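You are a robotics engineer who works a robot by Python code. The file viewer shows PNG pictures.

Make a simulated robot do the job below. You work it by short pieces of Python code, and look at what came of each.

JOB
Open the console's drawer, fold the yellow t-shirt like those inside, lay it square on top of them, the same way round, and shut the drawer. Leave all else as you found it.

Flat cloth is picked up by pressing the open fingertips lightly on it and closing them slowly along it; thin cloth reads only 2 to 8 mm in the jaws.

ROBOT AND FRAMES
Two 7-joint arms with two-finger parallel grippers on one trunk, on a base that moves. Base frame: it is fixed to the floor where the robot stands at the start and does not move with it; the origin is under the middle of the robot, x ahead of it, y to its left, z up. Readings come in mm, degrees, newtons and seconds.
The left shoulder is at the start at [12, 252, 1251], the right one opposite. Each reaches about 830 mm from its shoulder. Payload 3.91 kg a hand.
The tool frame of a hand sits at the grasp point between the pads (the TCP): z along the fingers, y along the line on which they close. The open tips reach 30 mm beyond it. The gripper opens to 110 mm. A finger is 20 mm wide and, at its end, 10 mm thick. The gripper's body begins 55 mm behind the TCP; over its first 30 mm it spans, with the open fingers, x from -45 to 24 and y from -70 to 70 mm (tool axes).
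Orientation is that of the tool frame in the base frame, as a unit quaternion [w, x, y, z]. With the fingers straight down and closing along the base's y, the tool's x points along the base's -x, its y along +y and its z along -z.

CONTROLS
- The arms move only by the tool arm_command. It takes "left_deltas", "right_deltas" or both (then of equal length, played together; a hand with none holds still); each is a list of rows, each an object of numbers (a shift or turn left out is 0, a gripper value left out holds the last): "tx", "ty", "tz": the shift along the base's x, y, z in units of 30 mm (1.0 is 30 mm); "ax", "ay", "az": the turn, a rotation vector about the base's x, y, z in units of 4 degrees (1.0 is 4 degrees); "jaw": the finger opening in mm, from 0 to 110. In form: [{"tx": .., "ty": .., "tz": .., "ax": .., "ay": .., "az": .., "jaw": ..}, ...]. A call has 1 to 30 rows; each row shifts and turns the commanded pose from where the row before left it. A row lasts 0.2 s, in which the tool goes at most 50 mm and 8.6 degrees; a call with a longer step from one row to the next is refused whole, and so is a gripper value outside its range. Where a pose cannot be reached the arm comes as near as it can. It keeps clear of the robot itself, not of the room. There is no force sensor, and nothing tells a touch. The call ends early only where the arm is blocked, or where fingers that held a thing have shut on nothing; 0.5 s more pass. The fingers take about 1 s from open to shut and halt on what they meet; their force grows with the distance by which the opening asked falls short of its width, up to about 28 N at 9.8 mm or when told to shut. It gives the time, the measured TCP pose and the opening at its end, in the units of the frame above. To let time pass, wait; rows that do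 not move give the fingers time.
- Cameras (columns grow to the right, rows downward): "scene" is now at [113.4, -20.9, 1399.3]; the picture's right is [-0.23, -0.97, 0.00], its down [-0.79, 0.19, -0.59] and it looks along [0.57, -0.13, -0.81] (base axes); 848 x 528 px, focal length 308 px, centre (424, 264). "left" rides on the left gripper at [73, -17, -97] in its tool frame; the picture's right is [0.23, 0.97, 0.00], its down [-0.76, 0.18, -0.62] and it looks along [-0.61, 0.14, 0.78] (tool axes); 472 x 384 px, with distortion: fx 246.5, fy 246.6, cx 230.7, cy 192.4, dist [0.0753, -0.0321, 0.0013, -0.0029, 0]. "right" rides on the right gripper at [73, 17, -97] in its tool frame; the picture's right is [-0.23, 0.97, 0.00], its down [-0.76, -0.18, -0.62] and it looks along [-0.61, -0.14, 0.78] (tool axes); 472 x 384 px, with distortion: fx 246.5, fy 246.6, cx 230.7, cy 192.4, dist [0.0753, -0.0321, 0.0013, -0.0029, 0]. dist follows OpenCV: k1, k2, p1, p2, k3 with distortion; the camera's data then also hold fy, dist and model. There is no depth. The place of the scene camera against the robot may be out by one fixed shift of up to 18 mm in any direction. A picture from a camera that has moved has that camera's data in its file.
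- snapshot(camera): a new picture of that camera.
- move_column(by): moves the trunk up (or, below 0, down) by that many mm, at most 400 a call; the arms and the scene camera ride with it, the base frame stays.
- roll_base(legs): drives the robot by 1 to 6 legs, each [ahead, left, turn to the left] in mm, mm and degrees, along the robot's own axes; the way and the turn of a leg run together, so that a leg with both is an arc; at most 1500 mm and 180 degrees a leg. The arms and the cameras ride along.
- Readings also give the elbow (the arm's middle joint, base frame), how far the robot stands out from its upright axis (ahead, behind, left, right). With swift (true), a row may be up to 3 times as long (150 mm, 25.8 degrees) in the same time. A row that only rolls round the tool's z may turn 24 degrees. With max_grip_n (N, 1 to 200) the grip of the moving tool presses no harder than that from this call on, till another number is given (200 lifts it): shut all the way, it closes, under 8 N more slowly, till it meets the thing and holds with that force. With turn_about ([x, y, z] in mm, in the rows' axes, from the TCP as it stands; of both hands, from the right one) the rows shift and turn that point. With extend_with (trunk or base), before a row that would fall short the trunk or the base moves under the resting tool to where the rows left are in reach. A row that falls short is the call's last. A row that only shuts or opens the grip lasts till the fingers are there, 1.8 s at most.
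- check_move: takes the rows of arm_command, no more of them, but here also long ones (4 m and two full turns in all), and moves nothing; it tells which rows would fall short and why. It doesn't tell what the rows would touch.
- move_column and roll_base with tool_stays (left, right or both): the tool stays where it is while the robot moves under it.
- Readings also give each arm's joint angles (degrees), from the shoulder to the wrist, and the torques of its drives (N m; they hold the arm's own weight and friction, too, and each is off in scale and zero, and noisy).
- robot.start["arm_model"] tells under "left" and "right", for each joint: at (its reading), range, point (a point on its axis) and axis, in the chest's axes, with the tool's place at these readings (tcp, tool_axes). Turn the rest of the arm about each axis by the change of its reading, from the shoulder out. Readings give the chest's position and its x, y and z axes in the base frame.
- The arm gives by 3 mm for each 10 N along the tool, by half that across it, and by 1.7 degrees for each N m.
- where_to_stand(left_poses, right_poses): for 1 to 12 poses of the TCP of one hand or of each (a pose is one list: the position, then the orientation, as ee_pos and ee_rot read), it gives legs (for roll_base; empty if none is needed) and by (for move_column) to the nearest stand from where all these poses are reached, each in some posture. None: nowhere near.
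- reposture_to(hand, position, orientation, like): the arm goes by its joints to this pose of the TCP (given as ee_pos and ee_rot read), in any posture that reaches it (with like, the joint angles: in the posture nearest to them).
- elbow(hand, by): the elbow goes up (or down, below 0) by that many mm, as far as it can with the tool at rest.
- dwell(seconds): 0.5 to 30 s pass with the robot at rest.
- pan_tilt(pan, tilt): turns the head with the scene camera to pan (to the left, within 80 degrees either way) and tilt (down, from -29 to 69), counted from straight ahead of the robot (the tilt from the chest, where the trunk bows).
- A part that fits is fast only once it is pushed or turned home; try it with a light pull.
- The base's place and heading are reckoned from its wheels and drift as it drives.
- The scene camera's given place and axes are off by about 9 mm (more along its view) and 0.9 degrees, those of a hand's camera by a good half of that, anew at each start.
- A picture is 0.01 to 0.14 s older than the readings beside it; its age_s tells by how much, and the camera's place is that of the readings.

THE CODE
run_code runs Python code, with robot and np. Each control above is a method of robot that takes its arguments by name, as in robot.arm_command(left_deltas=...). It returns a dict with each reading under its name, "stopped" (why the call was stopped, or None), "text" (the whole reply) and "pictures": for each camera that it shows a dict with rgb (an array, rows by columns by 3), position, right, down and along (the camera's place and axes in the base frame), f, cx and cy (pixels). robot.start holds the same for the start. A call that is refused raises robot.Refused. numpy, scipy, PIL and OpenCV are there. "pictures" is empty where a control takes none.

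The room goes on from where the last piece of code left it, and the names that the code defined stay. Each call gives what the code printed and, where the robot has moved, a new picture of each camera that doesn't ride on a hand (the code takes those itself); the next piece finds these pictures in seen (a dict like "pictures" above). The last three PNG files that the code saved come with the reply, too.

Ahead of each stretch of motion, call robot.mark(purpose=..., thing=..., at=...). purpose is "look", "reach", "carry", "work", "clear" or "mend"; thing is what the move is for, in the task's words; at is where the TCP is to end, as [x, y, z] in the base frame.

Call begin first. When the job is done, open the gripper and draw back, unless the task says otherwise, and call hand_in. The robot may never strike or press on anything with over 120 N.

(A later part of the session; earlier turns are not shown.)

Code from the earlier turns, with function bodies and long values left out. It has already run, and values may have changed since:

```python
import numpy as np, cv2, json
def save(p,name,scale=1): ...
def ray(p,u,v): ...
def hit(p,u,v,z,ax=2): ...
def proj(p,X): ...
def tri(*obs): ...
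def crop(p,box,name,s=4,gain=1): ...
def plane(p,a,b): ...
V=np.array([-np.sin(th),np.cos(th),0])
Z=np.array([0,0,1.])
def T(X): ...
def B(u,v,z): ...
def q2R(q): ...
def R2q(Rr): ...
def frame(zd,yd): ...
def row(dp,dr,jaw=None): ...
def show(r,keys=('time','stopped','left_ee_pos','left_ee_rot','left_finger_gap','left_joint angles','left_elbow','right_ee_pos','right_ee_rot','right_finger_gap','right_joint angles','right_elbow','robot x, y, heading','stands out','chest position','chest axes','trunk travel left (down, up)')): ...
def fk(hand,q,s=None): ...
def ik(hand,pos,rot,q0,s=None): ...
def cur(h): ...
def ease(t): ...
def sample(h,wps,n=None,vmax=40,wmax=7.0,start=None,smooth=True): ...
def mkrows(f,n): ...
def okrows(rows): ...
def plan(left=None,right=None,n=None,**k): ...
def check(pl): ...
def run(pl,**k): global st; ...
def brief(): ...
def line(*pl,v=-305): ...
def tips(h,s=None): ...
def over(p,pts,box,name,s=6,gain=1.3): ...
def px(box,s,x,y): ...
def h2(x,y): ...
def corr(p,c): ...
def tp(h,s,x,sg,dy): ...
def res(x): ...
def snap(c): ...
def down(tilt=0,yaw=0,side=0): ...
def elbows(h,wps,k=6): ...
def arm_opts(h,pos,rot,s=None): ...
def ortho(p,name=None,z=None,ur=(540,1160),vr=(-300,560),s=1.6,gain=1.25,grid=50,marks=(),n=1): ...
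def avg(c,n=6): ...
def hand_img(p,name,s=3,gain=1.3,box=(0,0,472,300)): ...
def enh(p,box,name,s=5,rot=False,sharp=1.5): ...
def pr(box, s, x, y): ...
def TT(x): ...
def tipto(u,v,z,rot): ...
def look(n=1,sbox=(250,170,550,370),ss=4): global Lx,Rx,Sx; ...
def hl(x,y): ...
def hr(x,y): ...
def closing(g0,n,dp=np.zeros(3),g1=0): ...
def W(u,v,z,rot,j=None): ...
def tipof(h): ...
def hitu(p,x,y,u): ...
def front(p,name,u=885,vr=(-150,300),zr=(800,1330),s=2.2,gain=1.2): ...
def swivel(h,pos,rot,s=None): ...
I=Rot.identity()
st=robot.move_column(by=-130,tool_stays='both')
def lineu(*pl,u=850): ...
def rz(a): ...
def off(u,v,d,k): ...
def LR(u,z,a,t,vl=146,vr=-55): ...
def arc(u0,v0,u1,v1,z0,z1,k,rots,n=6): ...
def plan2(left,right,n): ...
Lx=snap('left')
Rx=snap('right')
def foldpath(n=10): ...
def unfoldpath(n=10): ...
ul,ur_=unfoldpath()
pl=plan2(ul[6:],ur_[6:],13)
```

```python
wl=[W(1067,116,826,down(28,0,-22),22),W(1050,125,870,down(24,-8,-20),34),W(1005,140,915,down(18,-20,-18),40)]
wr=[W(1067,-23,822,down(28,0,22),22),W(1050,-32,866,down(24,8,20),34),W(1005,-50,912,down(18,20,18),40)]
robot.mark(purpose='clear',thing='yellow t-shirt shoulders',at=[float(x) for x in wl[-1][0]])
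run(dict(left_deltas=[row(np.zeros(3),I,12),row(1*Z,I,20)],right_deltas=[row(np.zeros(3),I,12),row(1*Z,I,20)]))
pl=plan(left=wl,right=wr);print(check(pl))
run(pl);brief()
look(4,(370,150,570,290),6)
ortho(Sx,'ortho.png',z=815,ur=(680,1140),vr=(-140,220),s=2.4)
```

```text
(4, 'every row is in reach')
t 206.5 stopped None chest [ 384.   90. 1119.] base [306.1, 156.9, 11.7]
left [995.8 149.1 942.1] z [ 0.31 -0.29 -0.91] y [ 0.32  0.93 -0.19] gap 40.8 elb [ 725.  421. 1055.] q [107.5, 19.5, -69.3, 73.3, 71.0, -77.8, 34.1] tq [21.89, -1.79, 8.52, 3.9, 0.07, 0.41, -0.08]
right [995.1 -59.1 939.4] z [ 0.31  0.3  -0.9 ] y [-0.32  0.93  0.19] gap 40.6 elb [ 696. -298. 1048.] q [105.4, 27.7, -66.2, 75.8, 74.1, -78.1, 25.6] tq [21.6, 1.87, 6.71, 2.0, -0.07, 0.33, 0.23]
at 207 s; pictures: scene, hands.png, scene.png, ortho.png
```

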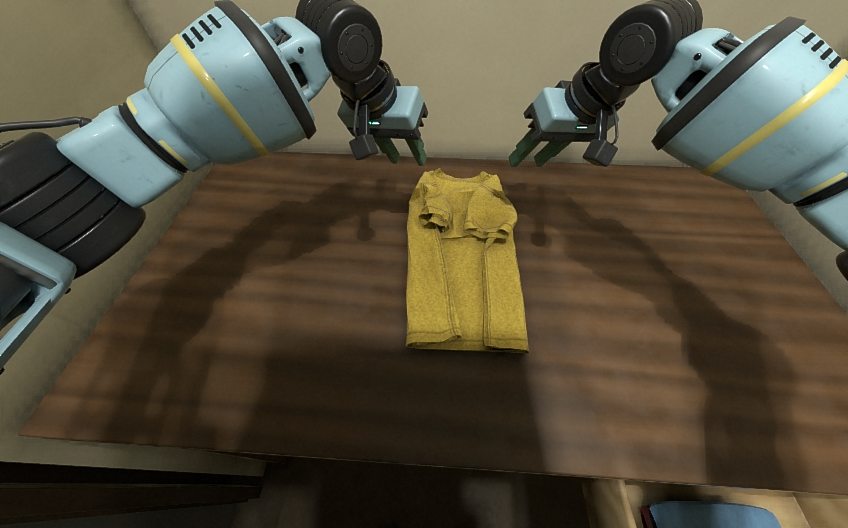

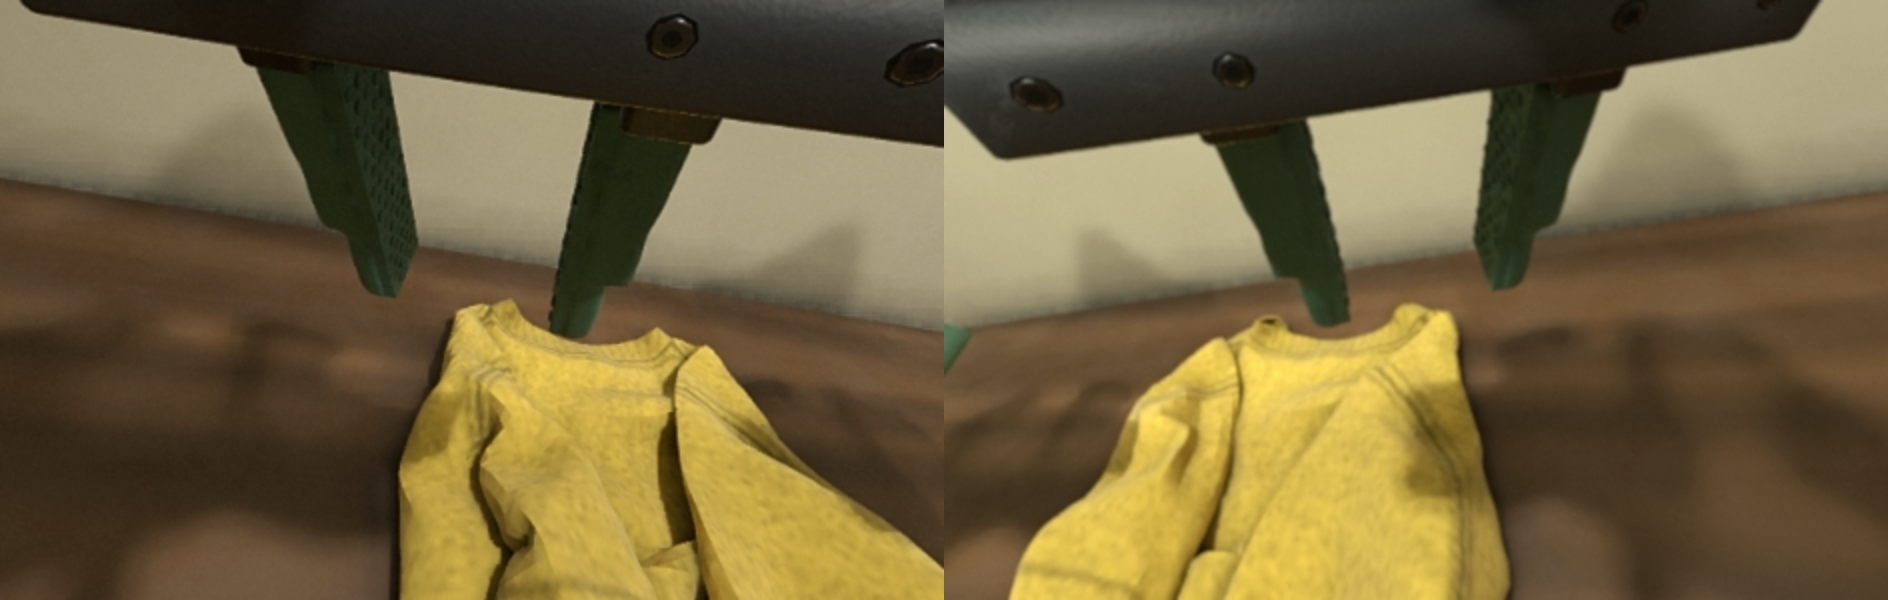

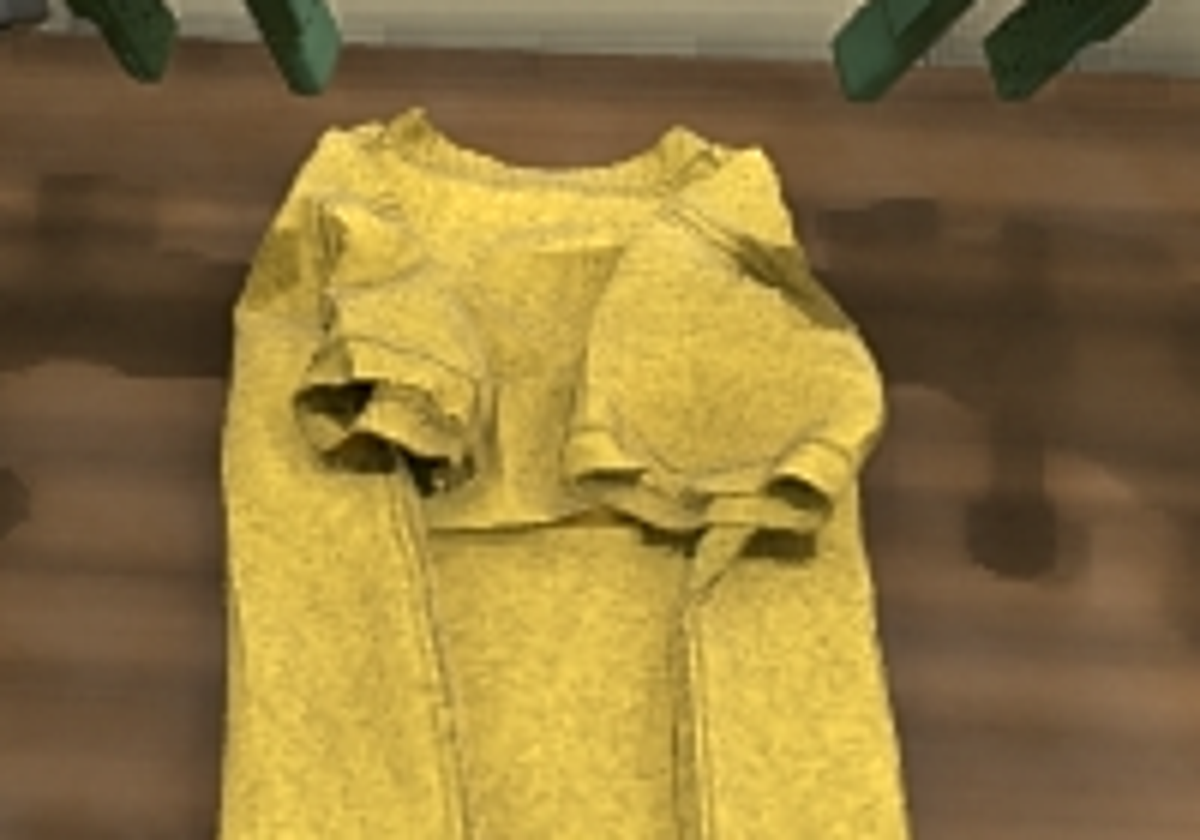

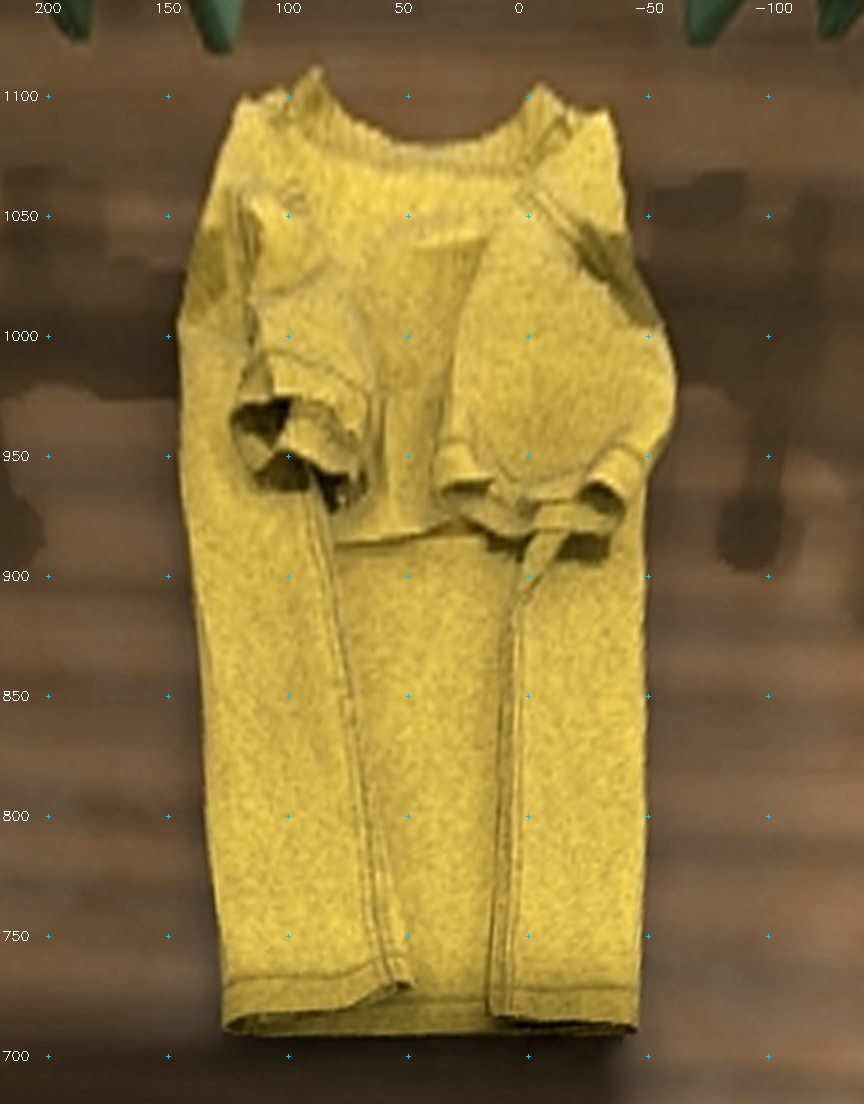

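```python
bl=(60,0,330,250);br=(140,0,410,250)
enh(Lx,bl,'l.png',4,True,1.0);enh(Rx,br,'r.png',4,True,1.0)
```

```text
at 207 s; pictures: l.png, r.png
```

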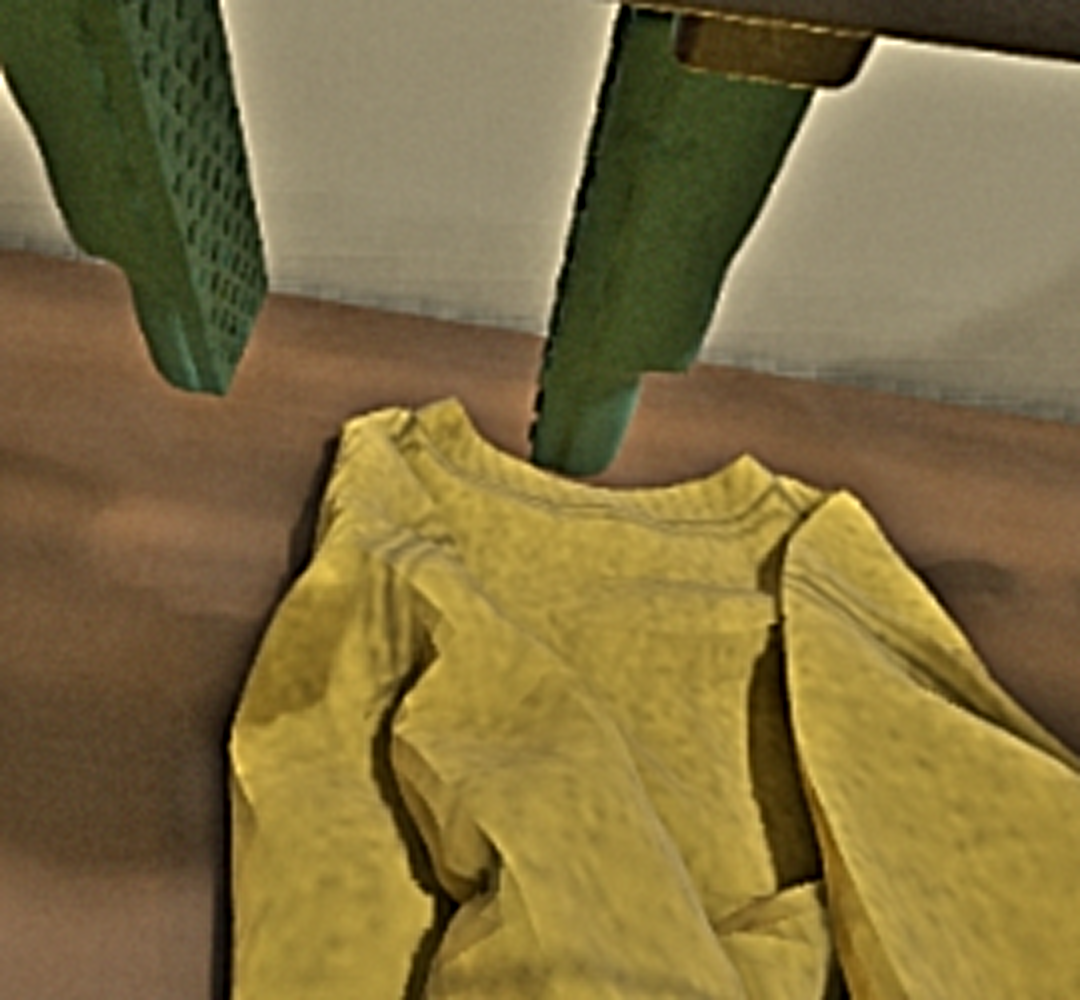

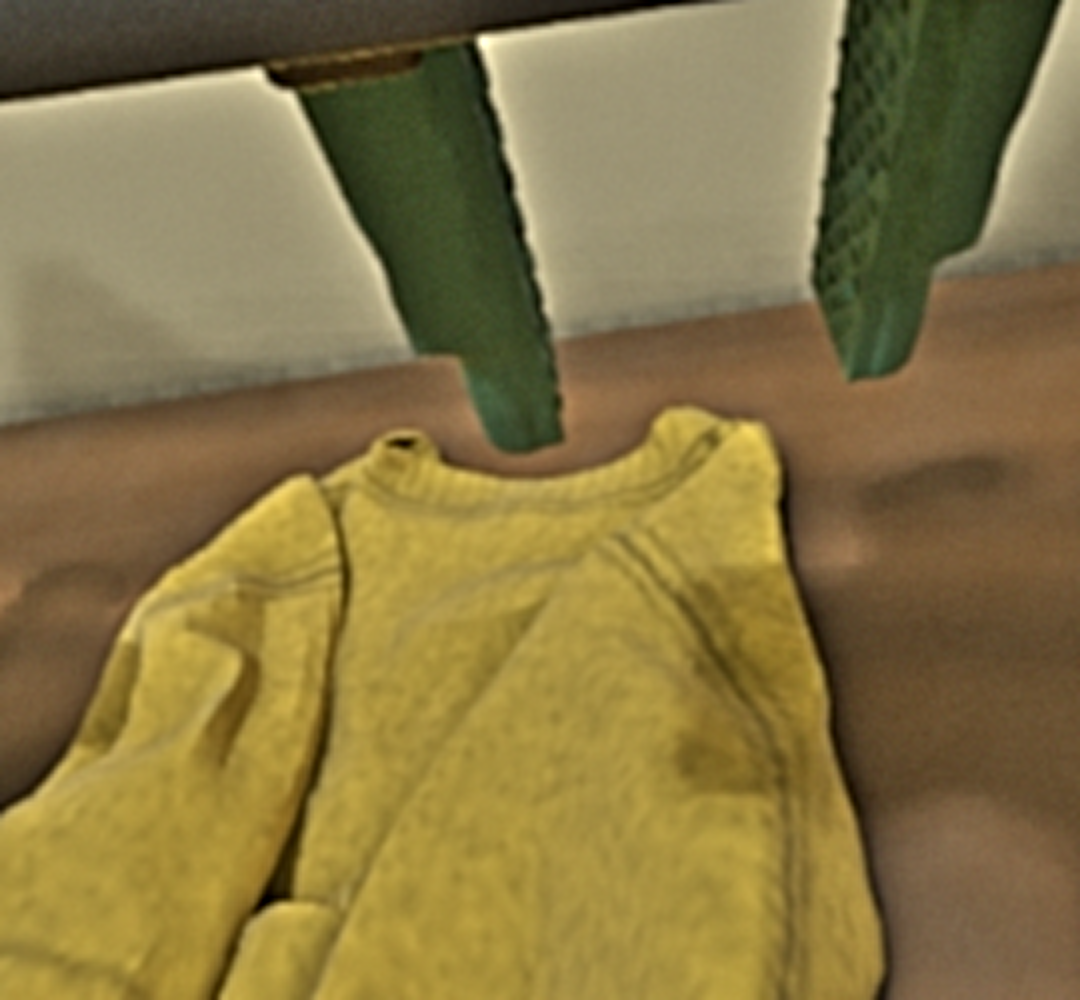

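```python
bs=(370,150,570,290)
F={'Lcollar':((455,400),(410,432),(417,110)),'Rcollar':((748,457),(685,408),(680,128)),'Rsh':((843,492),(762,425),(760,148)),'Lsh':((348,422),(305,477),(330,128)),
'Rarm':((785,583),(615,535),(668,207)),'Larm':((455,545),(342,578),(415,212)),'Lcuffseam':((560,970),(60,955),(390,355))}
for k,(a,b,c) in F.items():
    X,e=tri((Lx,*pr(bl,4,*a)),(Rx,*pr(br,4,*b)),(Sx,*px(bs,6,*c)));print(k,T(X),e)
for k,c in {'Lcuff top':(375,385),'Lcuff outer':(298,405),'Lcuff inner':(475,420),'Lcuff low':(355,470),'Lcuff low in':(445,490),'Rcuff in':(590,465),'Rcuff mid':(700,495),'Rcuff out':(810,485),'Rcuff low':(690,525),'Rbulge':(880,390)}.items():
    print(k,[T(hit(Sx,*px(bs,6,*c),z)).round().tolist() for z in (812,825,840)])
print(T(Sx['position']))
S2=avg('scene',12);enh(S2,(400,180,530,260),'s.png',10,False,1.0)
```

```text
Lcollar [1107.   86.  820.] [3.1, 1.8, 2.9]
Rcollar [1099.   -6.  820.] [2.5, 1.6, 2.3]
Rsh [1087.  -32.  822.] [2.8, 1.7, 1.2]
Lsh [1094.  117.  818.] [1.9, 1.9, 1.8]
Rarm [1054.    3.  822.] [1.1, 0.9, 0.6]
Larm [1060.   89.  812.] [3.1, 2.4, 1.1]
Lcuffseam [965.  93. 832.] [1.1, 4.1, 3.1]
Lcuff top [[976.0, 99.0, 812.0], [963.0, 99.0, 825.0], [948.0, 98.0, 840.0]]
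Lcuff outer [[966.0, 123.0, 812.0], [954.0, 122.0, 825.0], [939.0, 121.0, 840.0]]
Lcuff inner [[962.0, 67.0, 812.0], [949.0, 68.0, 825.0], [935.0, 68.0, 840.0]]
Lcuff low [[939.0, 104.0, 812.0], [927.0, 103.0, 825.0], [914.0, 103.0, 840.0]]
Lcuff low in [[932.0, 76.0, 812.0], [921.0, 76.0, 825.0], [907.0, 77.0, 840.0]]
Rcuff in [[944.0, 31.0, 812.0], [932.0, 33.0, 825.0], [919.0, 35.0, 840.0]]
Rcuff mid [[933.0, -2.0, 812.0], [922.0, 1.0, 825.0], [908.0, 4.0, 840.0]]
Rcuff out [[939.0, -35.0, 812.0], [927.0, -32.0, 825.0], [914.0, -27.0, 840.0]]
Rcuff low [[921.0, 2.0, 812.0], [910.0, 5.0, 825.0], [897.0, 8.0, 840.0]]
Rbulge [[980.0, -62.0, 812.0], [967.0, -57.0, 825.0], [952.0, -52.0, 840.0]]
[ 555.   88. 1240.]
at 207 s; pictures: s.png
```

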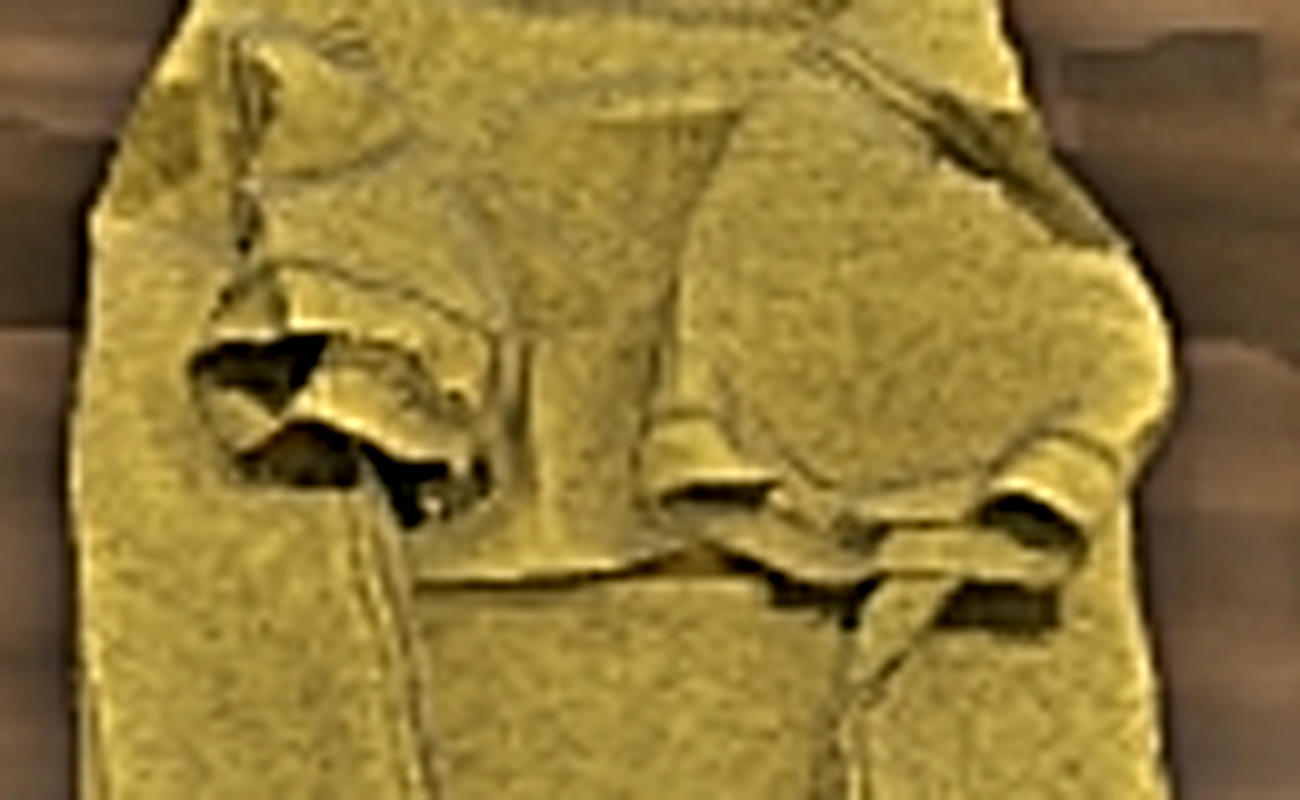

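```python
RL=down(15,-90,-16);RR=down(15,90,16)
wl=[W(965,118,895,down(17,-62,-17),42),W(938,98,856,RL,44)]
wr=[W(958,-28,892,down(17,62,17),42),W(925,-5,850,RR,40)]
pl=plan(left=wl,right=wr);print(check(pl))
robot.mark(purpose='mend',thing='yellow t-shirt sleeves: reach the cuffs',at=[float(x) for x in wl[-1][0]])
run(pl);brief()
look(4,(370,150,570,290),6)
```

```text
(12, 'every row is in reach')
t 209.4 stopped None chest [ 384.   90. 1118.] base [306.1, 156.9, 11.7]
left [929.6 106.5 883. ] z [ 0.26 -0.27 -0.93] y [0.97 0.07 0.25] gap 43.7 elb [ 722.  422. 1041.] q [105.9, 19.9, -79.5, 85.2, 70.1, -74.1, -22.4] tq [20.48, -2.15, 9.62, 3.26, 0.2, 0.25, -0.11]
right [917.1 -12.8 878.3] z [ 0.26  0.27 -0.93] y [-0.97  0.08 -0.25] gap 40.6 elb [ 685. -312. 1033.] q [103.3, 30.8, -77.1, 93.2, 71.5, -73.8, -27.8] tq [17.93, 1.77, 7.71, 0.96, -0.14, 0.16, 0.23]
at 209 s; pictures: scene, hands.png, scene.png
```

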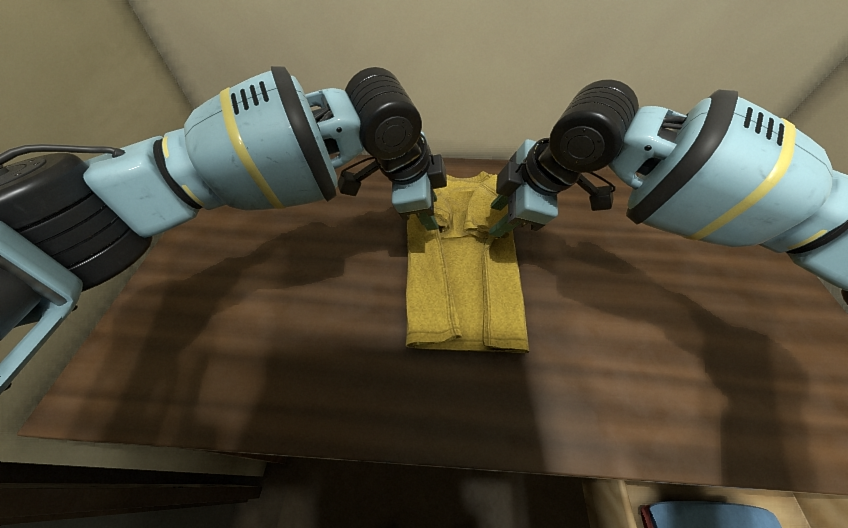

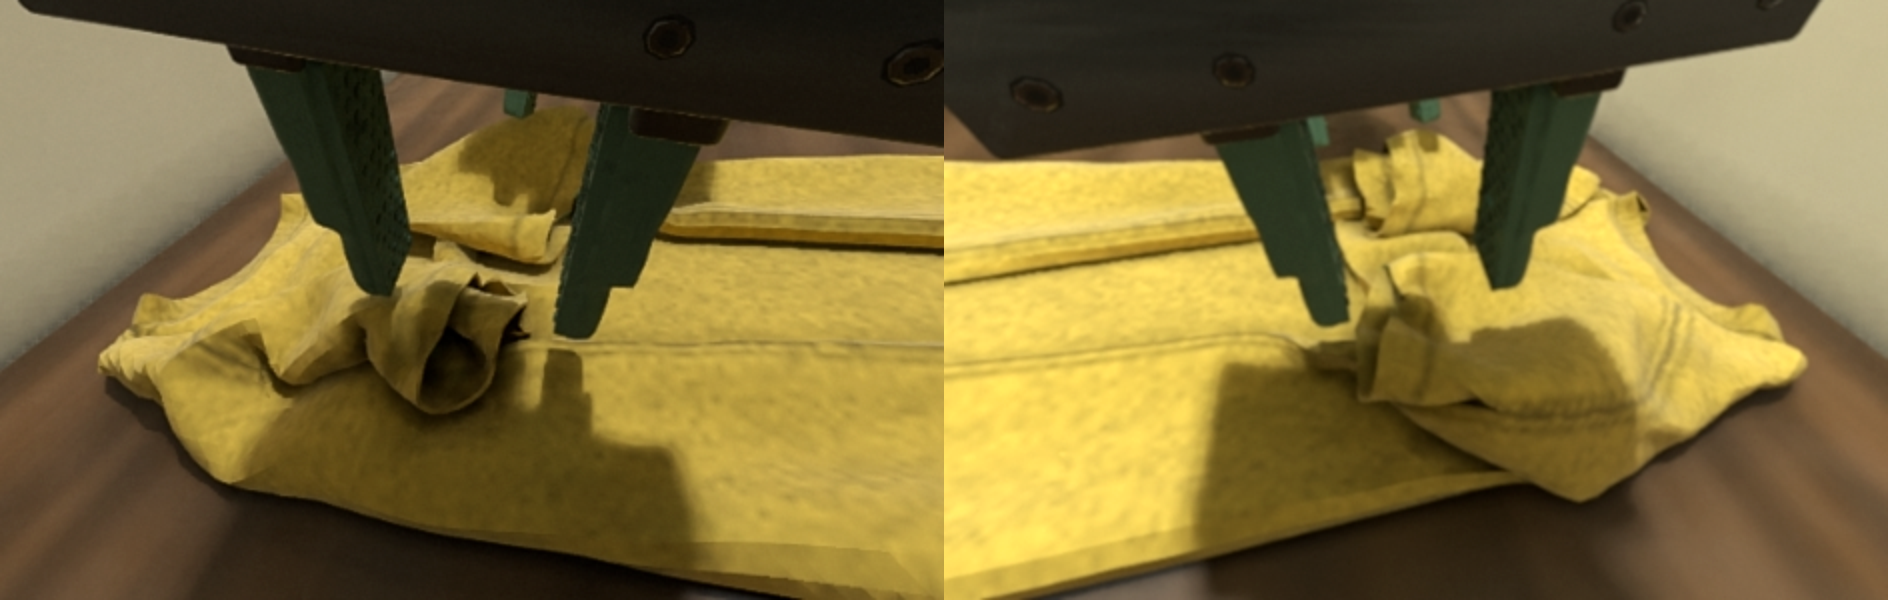

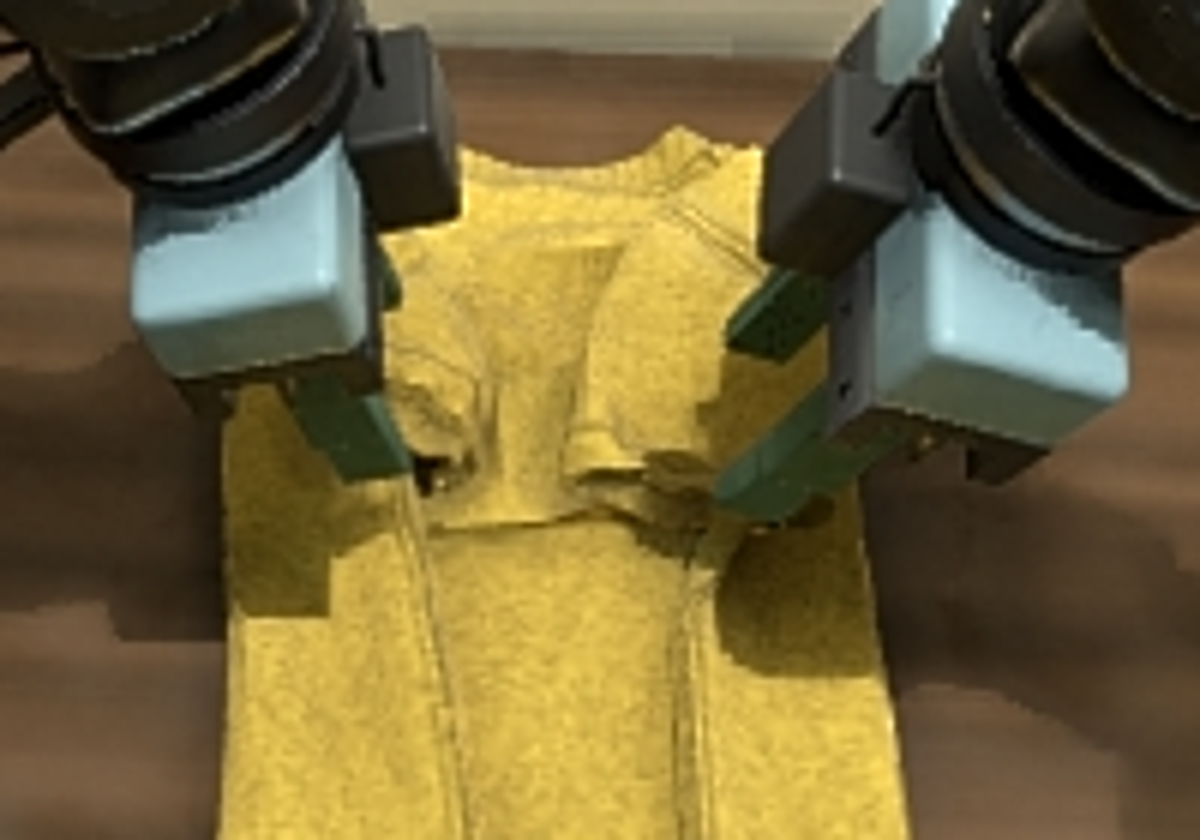

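```python
b2=(400,180,530,260)
def t3(l=None,r=None,s=None):
    o=[]
    if l:o.append((Lx,*hl(*l)))
    if r:o.append((Rx,*hr(*r)))
    if s:o.append((S2,*px(b2,10,*s)))
    X,e=tri(*o);return T(X).round(1),e
print('Lcuff top',t3((478,275),(1388,138),(325,338)))
print('Lcuff near',t3((528,295),(1355,150),(310,400)))
print('Lcuff outer low',t3((437,412),None,(200,400)))
print('Rcuff inner top',t3((555,212),(1385,265),(700,485)))
print('Rcuff outer top',t3(None,(1388,320),(1030,495)))
print('Rcuff outer low',t3(None,(1362,400),(1085,550)))
print('Rflap bulge',t3(None,(1585,498),(1170,380)))
print('Rflap kink',t3(None,(1290,338),(845,710)))
print('L edge kink',t3((232,483),None,(95,215)))
print(tipof('left'),tipof('right'))
```

```text
Lcuff top (array([939.,  95., 852.]), [3.1, 2.5, 3.6])
Lcuff near (array([926.,  96., 847.]), [3.6, 3.4, 4.3])
Lcuff outer low (array([947., 121., 826.]), [0.7, 0.7])
Rcuff inner top (array([928.,  29., 831.]), [3.8, 1.7, 3.1])
Rcuff outer top (array([912., -21., 849.]), [2.4, 2.4])
Rcuff outer low (array([906., -33., 837.]), [0.9, 0.9])
Rflap bulge (array([965., -59., 818.]), [1.1, 1.1])
Rflap kink (array([890.,   7., 816.]), [2.4, 2.4])
L edge kink (array([1005.,  145.,  816.]), [0.2, 0.2])
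[937.33176077  98.41150448 855.15345384] [924.92968328  -4.68657886 850.48939359]
at 209 s; pictures: none, as the robot has not moved
```

```python
pl=plan(left=[W(939,97,829,RL,44)],right=[W(920,-5,827,RR,40)],n=4)
run(pl)
run(dict(left_deltas=closing(44,5,-2*Z)+[dict(jaw=0)],right_deltas=closing(40,5,-2*Z)+[dict(jaw=0)]))
brief()
wl=[W(940,85,852,down(15,-80,-14)),W(950,48,850,down(15,-58,-8)),W(957,10,832,down(15,-38,-4))]
wr=[W(924,-22,856,down(15,88,22)),W(935,-48,872,down(15,84,30)),W(942,-62,878,down(15,80,34))]
robot.mark(purpose='mend',thing='yellow t-shirt: draw the left sleeve flat across the back',at=[float(x) for x in wl[-1][0]])
pl=plan2(wl,wr,11);print(check(pl))
if st['left_opening' if 'left_opening' in st else [k for k in st if k.startswith('left') and ('open' in k or 'gap' in k or 'grip' in k)][0]] is not None: pass
look(2,(370,150,570,290),6)
```

```text
t 218.0 stopped None chest [ 383.   90. 1120.] base [306.1, 156.9, 11.7]
left [932.3 104.4 855.7] z [ 0.26 -0.26 -0.93] y [0.97 0.07 0.25] gap 2.9 elb [ 722.  418. 1031.] q [104.2, 19.1, -81.6, 83.1, 68.8, -71.1, -23.3] tq [20.25, -1.3, 8.77, 3.93, 0.07, 0.28, -0.1]
right [912.8 -12.5 852.3] z [ 0.26  0.26 -0.93] y [-0.97  0.07 -0.25] gap 2.6 elb [ 682. -313. 1021.] q [100.8, 30.8, -78.2, 93.1, 69.2, -71.9, -28.0] tq [18.55, 1.96, 7.72, 1.86, -0.25, 0.32, 0.09]
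(11, 'every row is in reach')
at 218 s; pictures: scene, hands.png, scene.png
```

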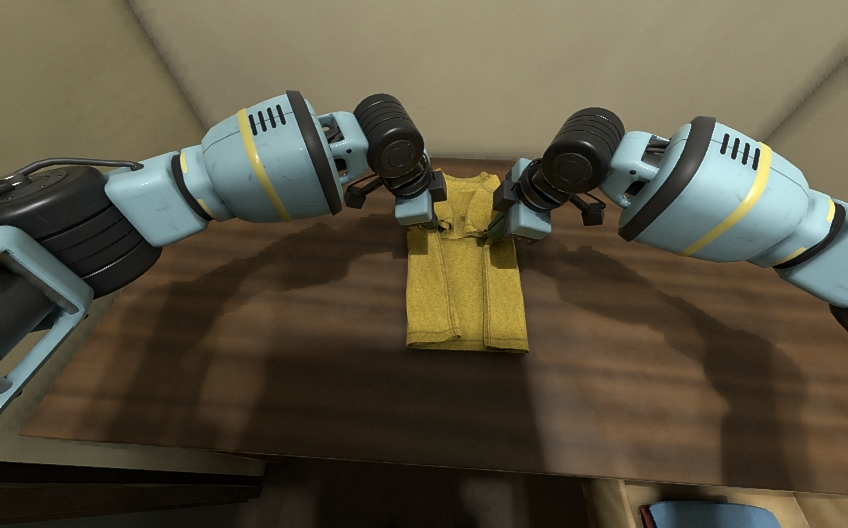

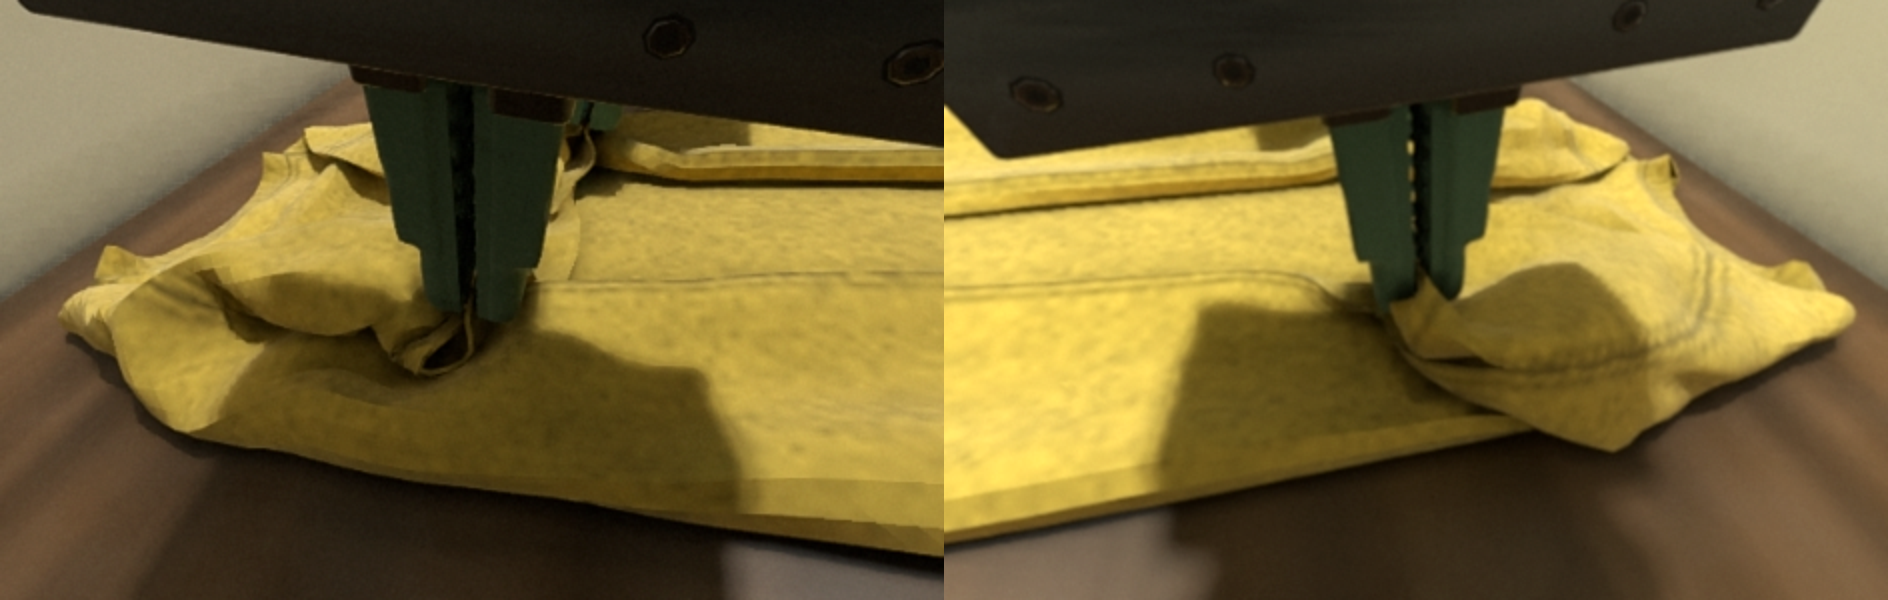

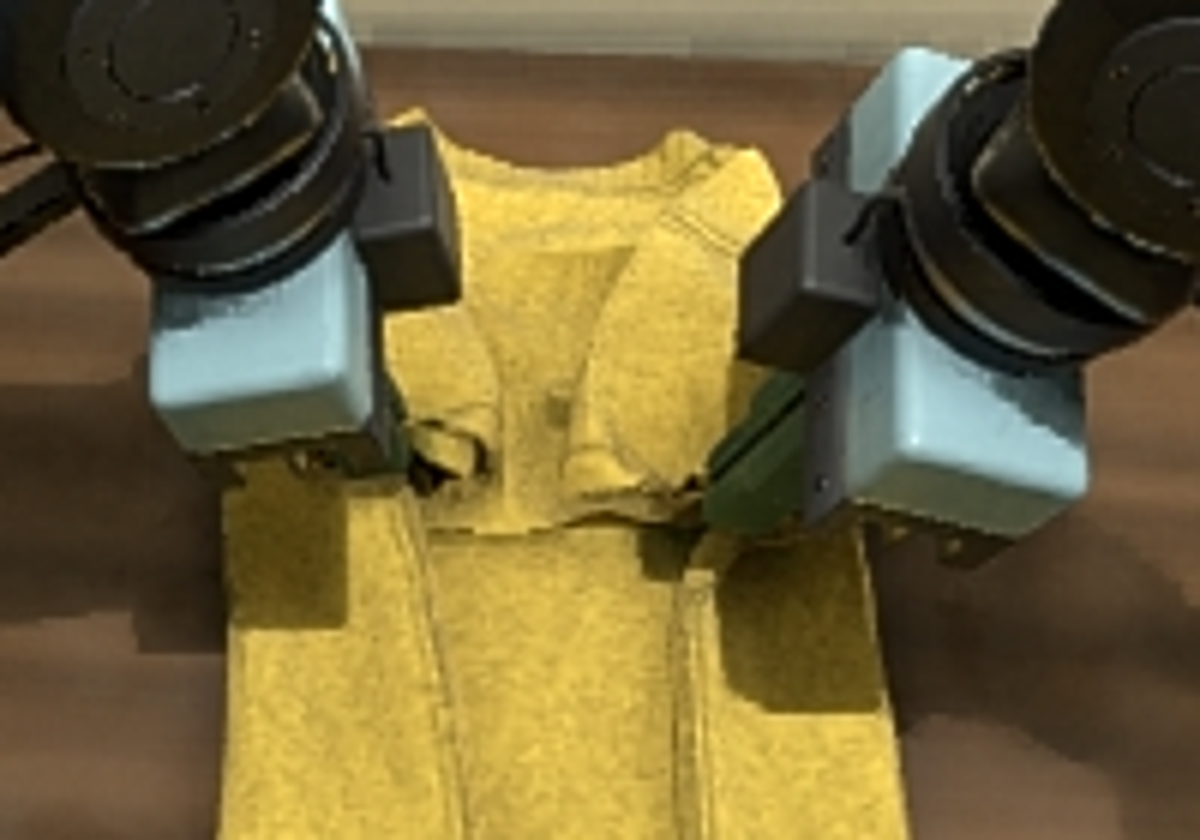

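```python
wl=[W(940,85,850,down(15,-82,-16)),W(950,50,850,down(15,-64,-15)),W(958,12,832,down(15,-48,-14))]
wr=[W(924,-22,856,down(15,88,22)),W(935,-48,872,down(15,86,30)),W(942,-62,878,down(15,84,34))]
pl=plan2(wl,wr,11);run(pl);brief()
look(2,(370,150,570,290),6)
```

```text
t 220.7 stopped None chest [ 383.   90. 1120.] base [306.1, 156.9, 11.7]
left [949.7  19.2 859.7] z [ 0.26 -0.23 -0.94] y [0.72 0.7  0.02] gap 2.9 elb [ 729.  320. 1029.] q [103.9, 2.2, -78.1, 64.8, 64.7, -74.2, 16.1] tq [20.71, -3.08, 7.91, 4.03, 0.09, 0.41, -0.15]
right [934.4 -78.1 902.2] z [ 0.26  0.54 -0.8 ] y [-0.96  0.23 -0.16] gap 2.6 elb [ 643. -369. 1018.] q [96.1, 42.0, -65.7, 91.1, 86.8, -64.1, -38.3] tq [17.94, 4.29, 7.85, 1.78, 0.07, 0.44, 0.23]
at 221 s; pictures: scene, hands.png, scene.png
```

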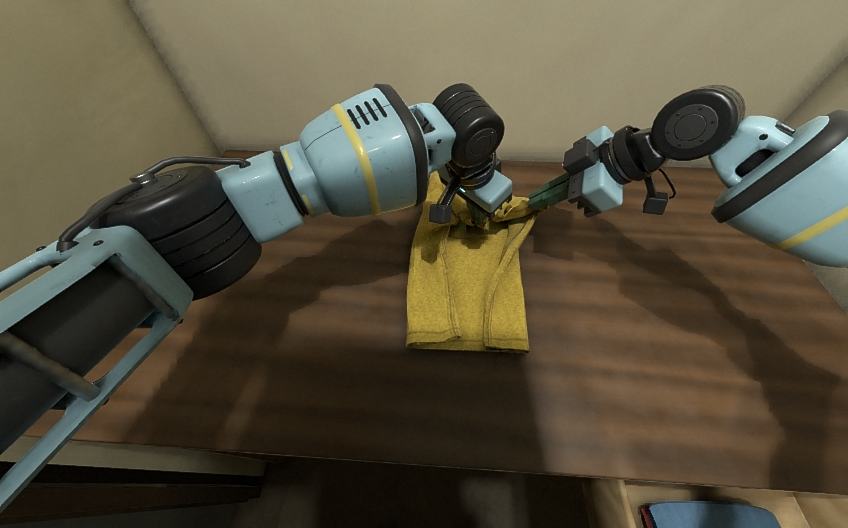

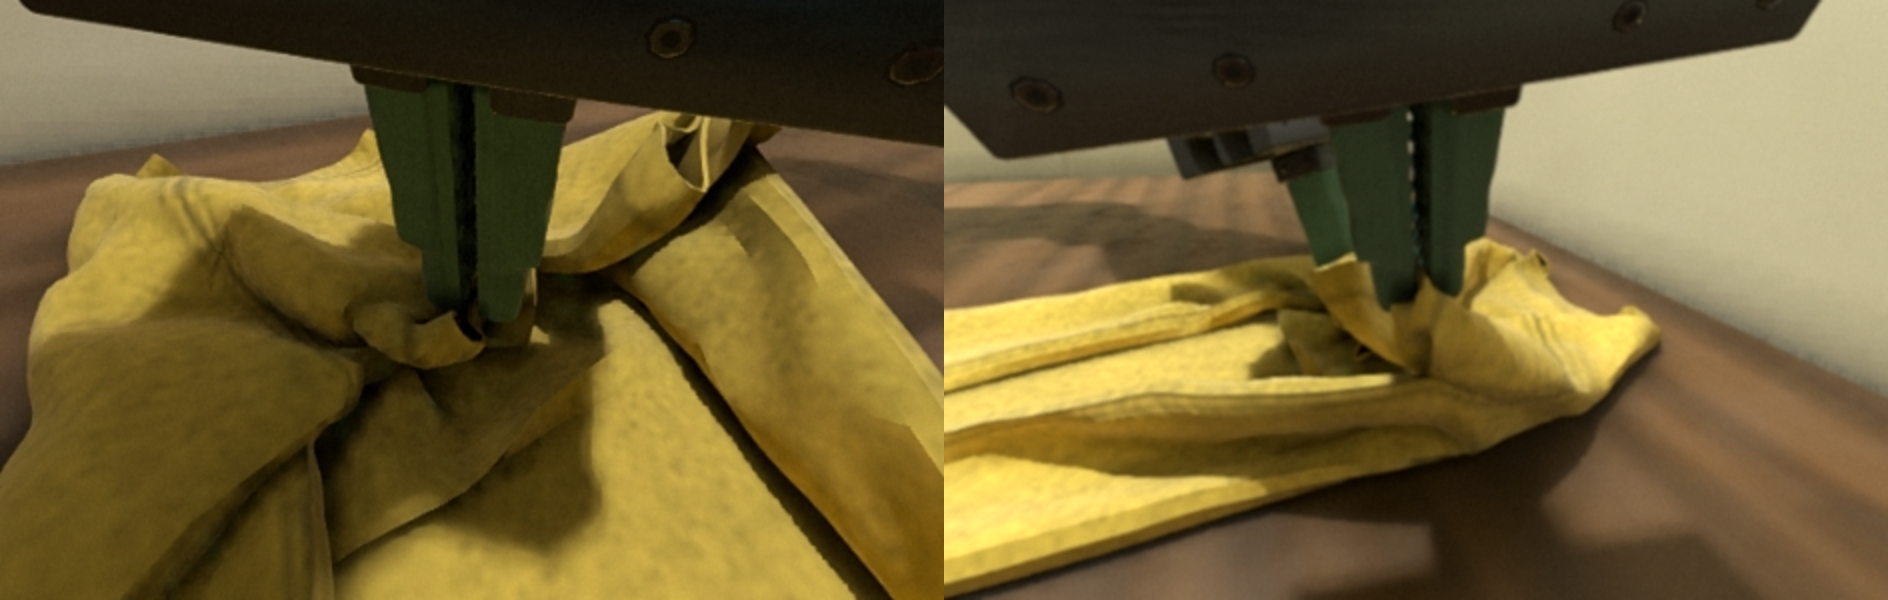

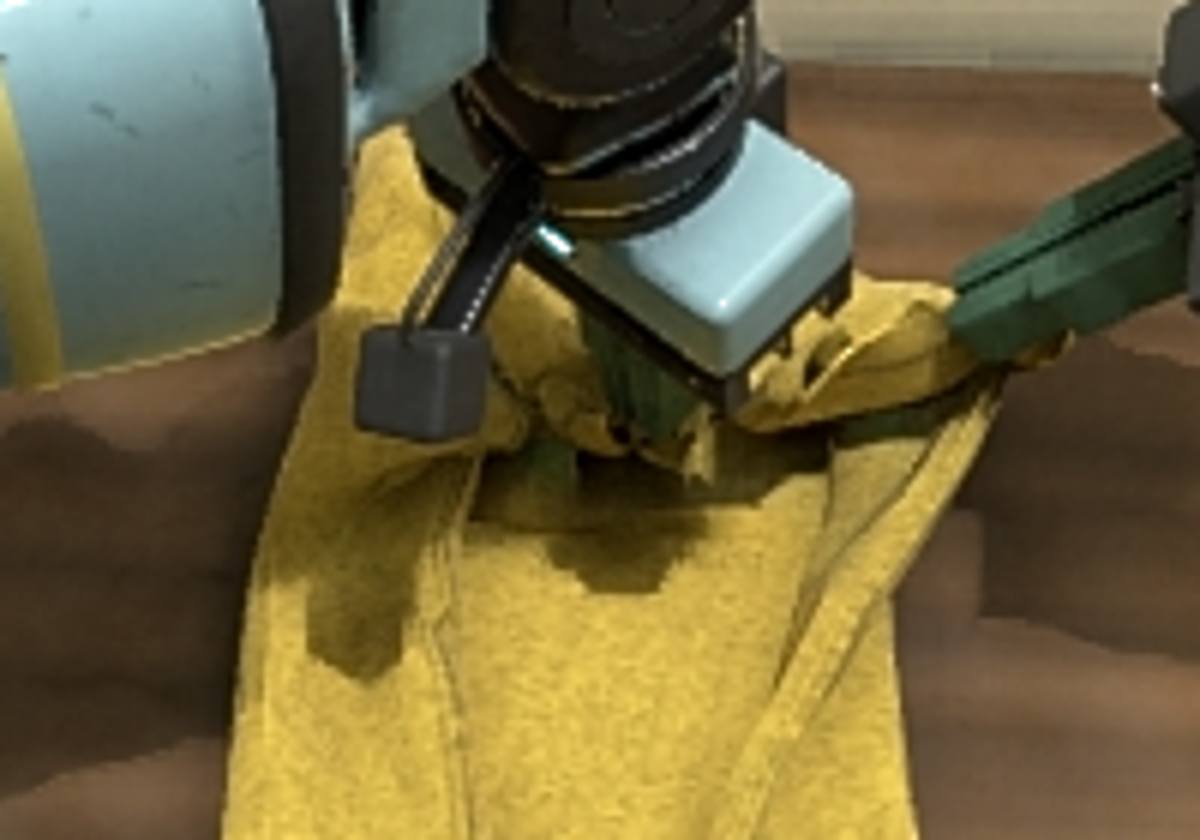

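```python
S3=avg('scene',6)
ortho(S3,'ortho.png',z=812,ur=(680,1140),vr=(-140,220),s=2.4)
ortho(Lx,'orthoL.png',z=812,ur=(860,1140),vr=(-140,220),s=2.4)
```

```text
at 221 s; pictures: ortho.png, orthoL.png
```

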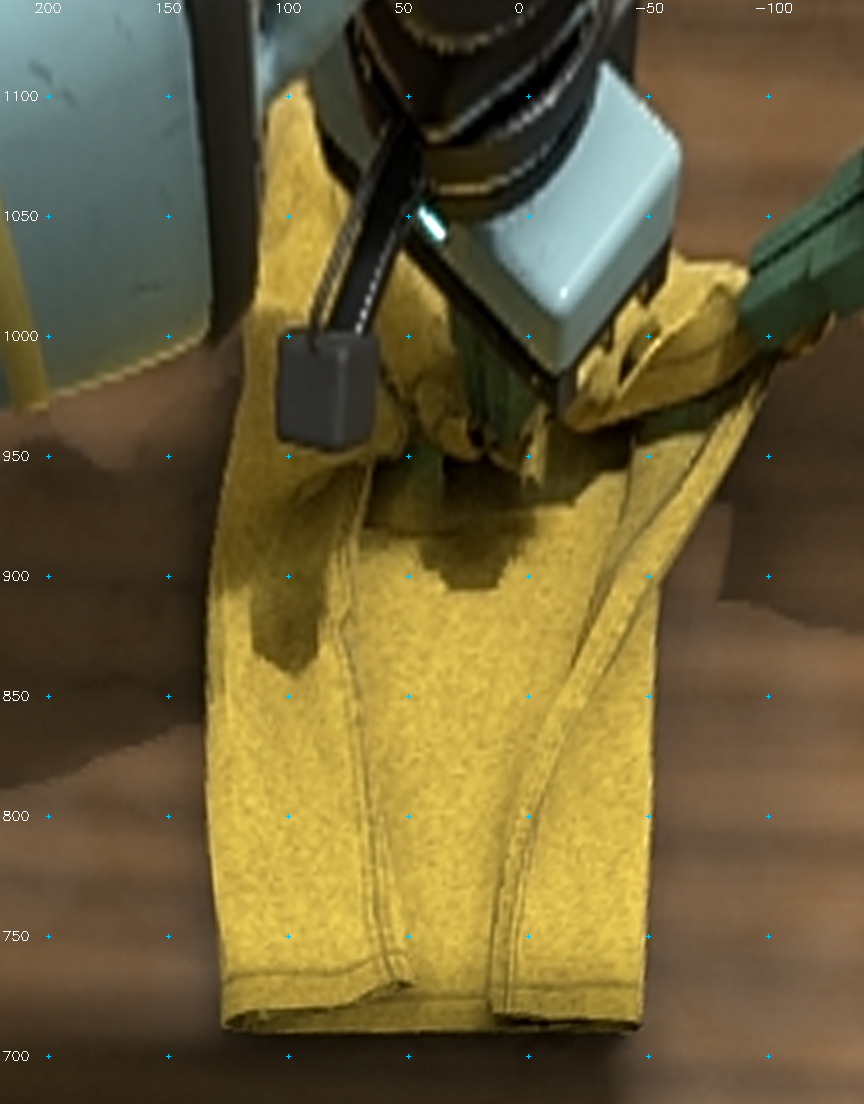

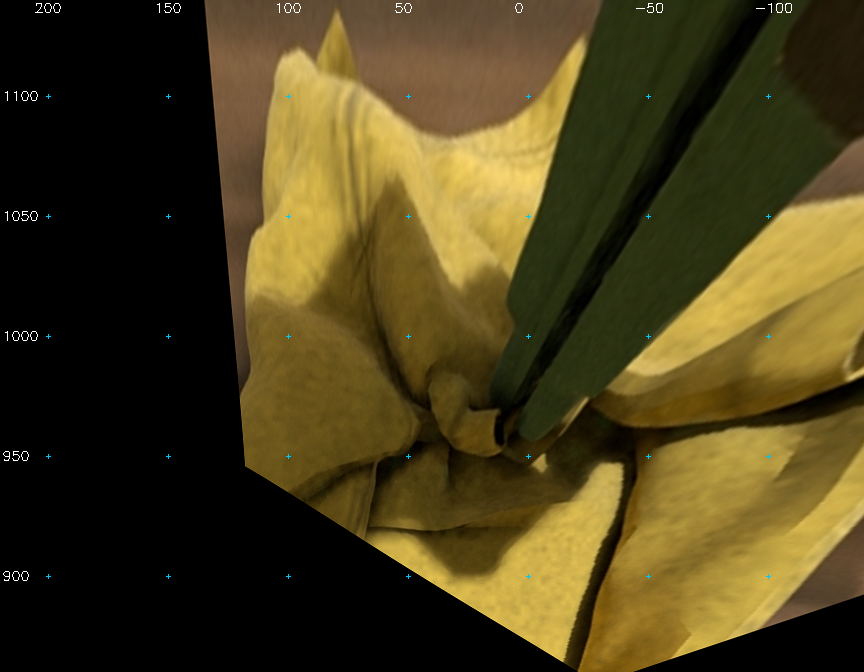

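```python
run(dict(left_deltas=[row(-5*Z+2*V,I),row(np.zeros(3),I,12),row(2*Z,I,22),row(8*Z,I,30)]))
wl=[W(955,30,868,down(15,-52,-15)),W(935,95,900,down(15,-64,-17)),W(890,150,915,down(14,-76,-18)),W(850,170,915,down(14,-82,-18))]
wr=[W(942,-58,878,down(15,84,33)),W(940,-35,872,down(15,78,27)),W(942,5,856,down(15,64,19)),W(946,40,834,down(15,50,14))]
robot.mark(purpose='mend',thing='yellow t-shirt: draw the right sleeve flat across the back',at=[float(x) for x in wr[-1][0]])
pl=plan2(wl,wr,14);print(check(pl));run(pl);brief()
look(3,(370,150,570,290),6)
ortho(Sx,'ortho.png',z=812,ur=(680,1140),vr=(-140,220),s=2.4)
```

```text
(14, 'every row is in reach')
t 225.4 stopped None chest [ 384.   90. 1119.] base [306.1, 156.9, 11.7]
left [842.7 178.9 942.4] z [ 0.25 -0.3  -0.92] y [0.96 0.21 0.19] gap 30.5 elb [ 685.  516. 1053.] q [105.7, 37.4, -72.2, 112.8, 74.7, -81.8, -5.7] tq [16.81, -0.89, 9.02, 2.84, 0.14, 0.28, -0.15]
right [938.9  33.8 861.5] z [ 0.26  0.24 -0.94] y [-0.74  0.67 -0.03] gap 2.6 elb [ 705. -257. 1020.] q [101.9, 20.6, -76.1, 82.6, 67.5, -75.6, 10.7] tq [19.53, 1.75, 7.31, 2.12, -0.16, 0.21, 0.18]
at 226 s; pictures: scene, hands.png, scene.png, ortho.png
```

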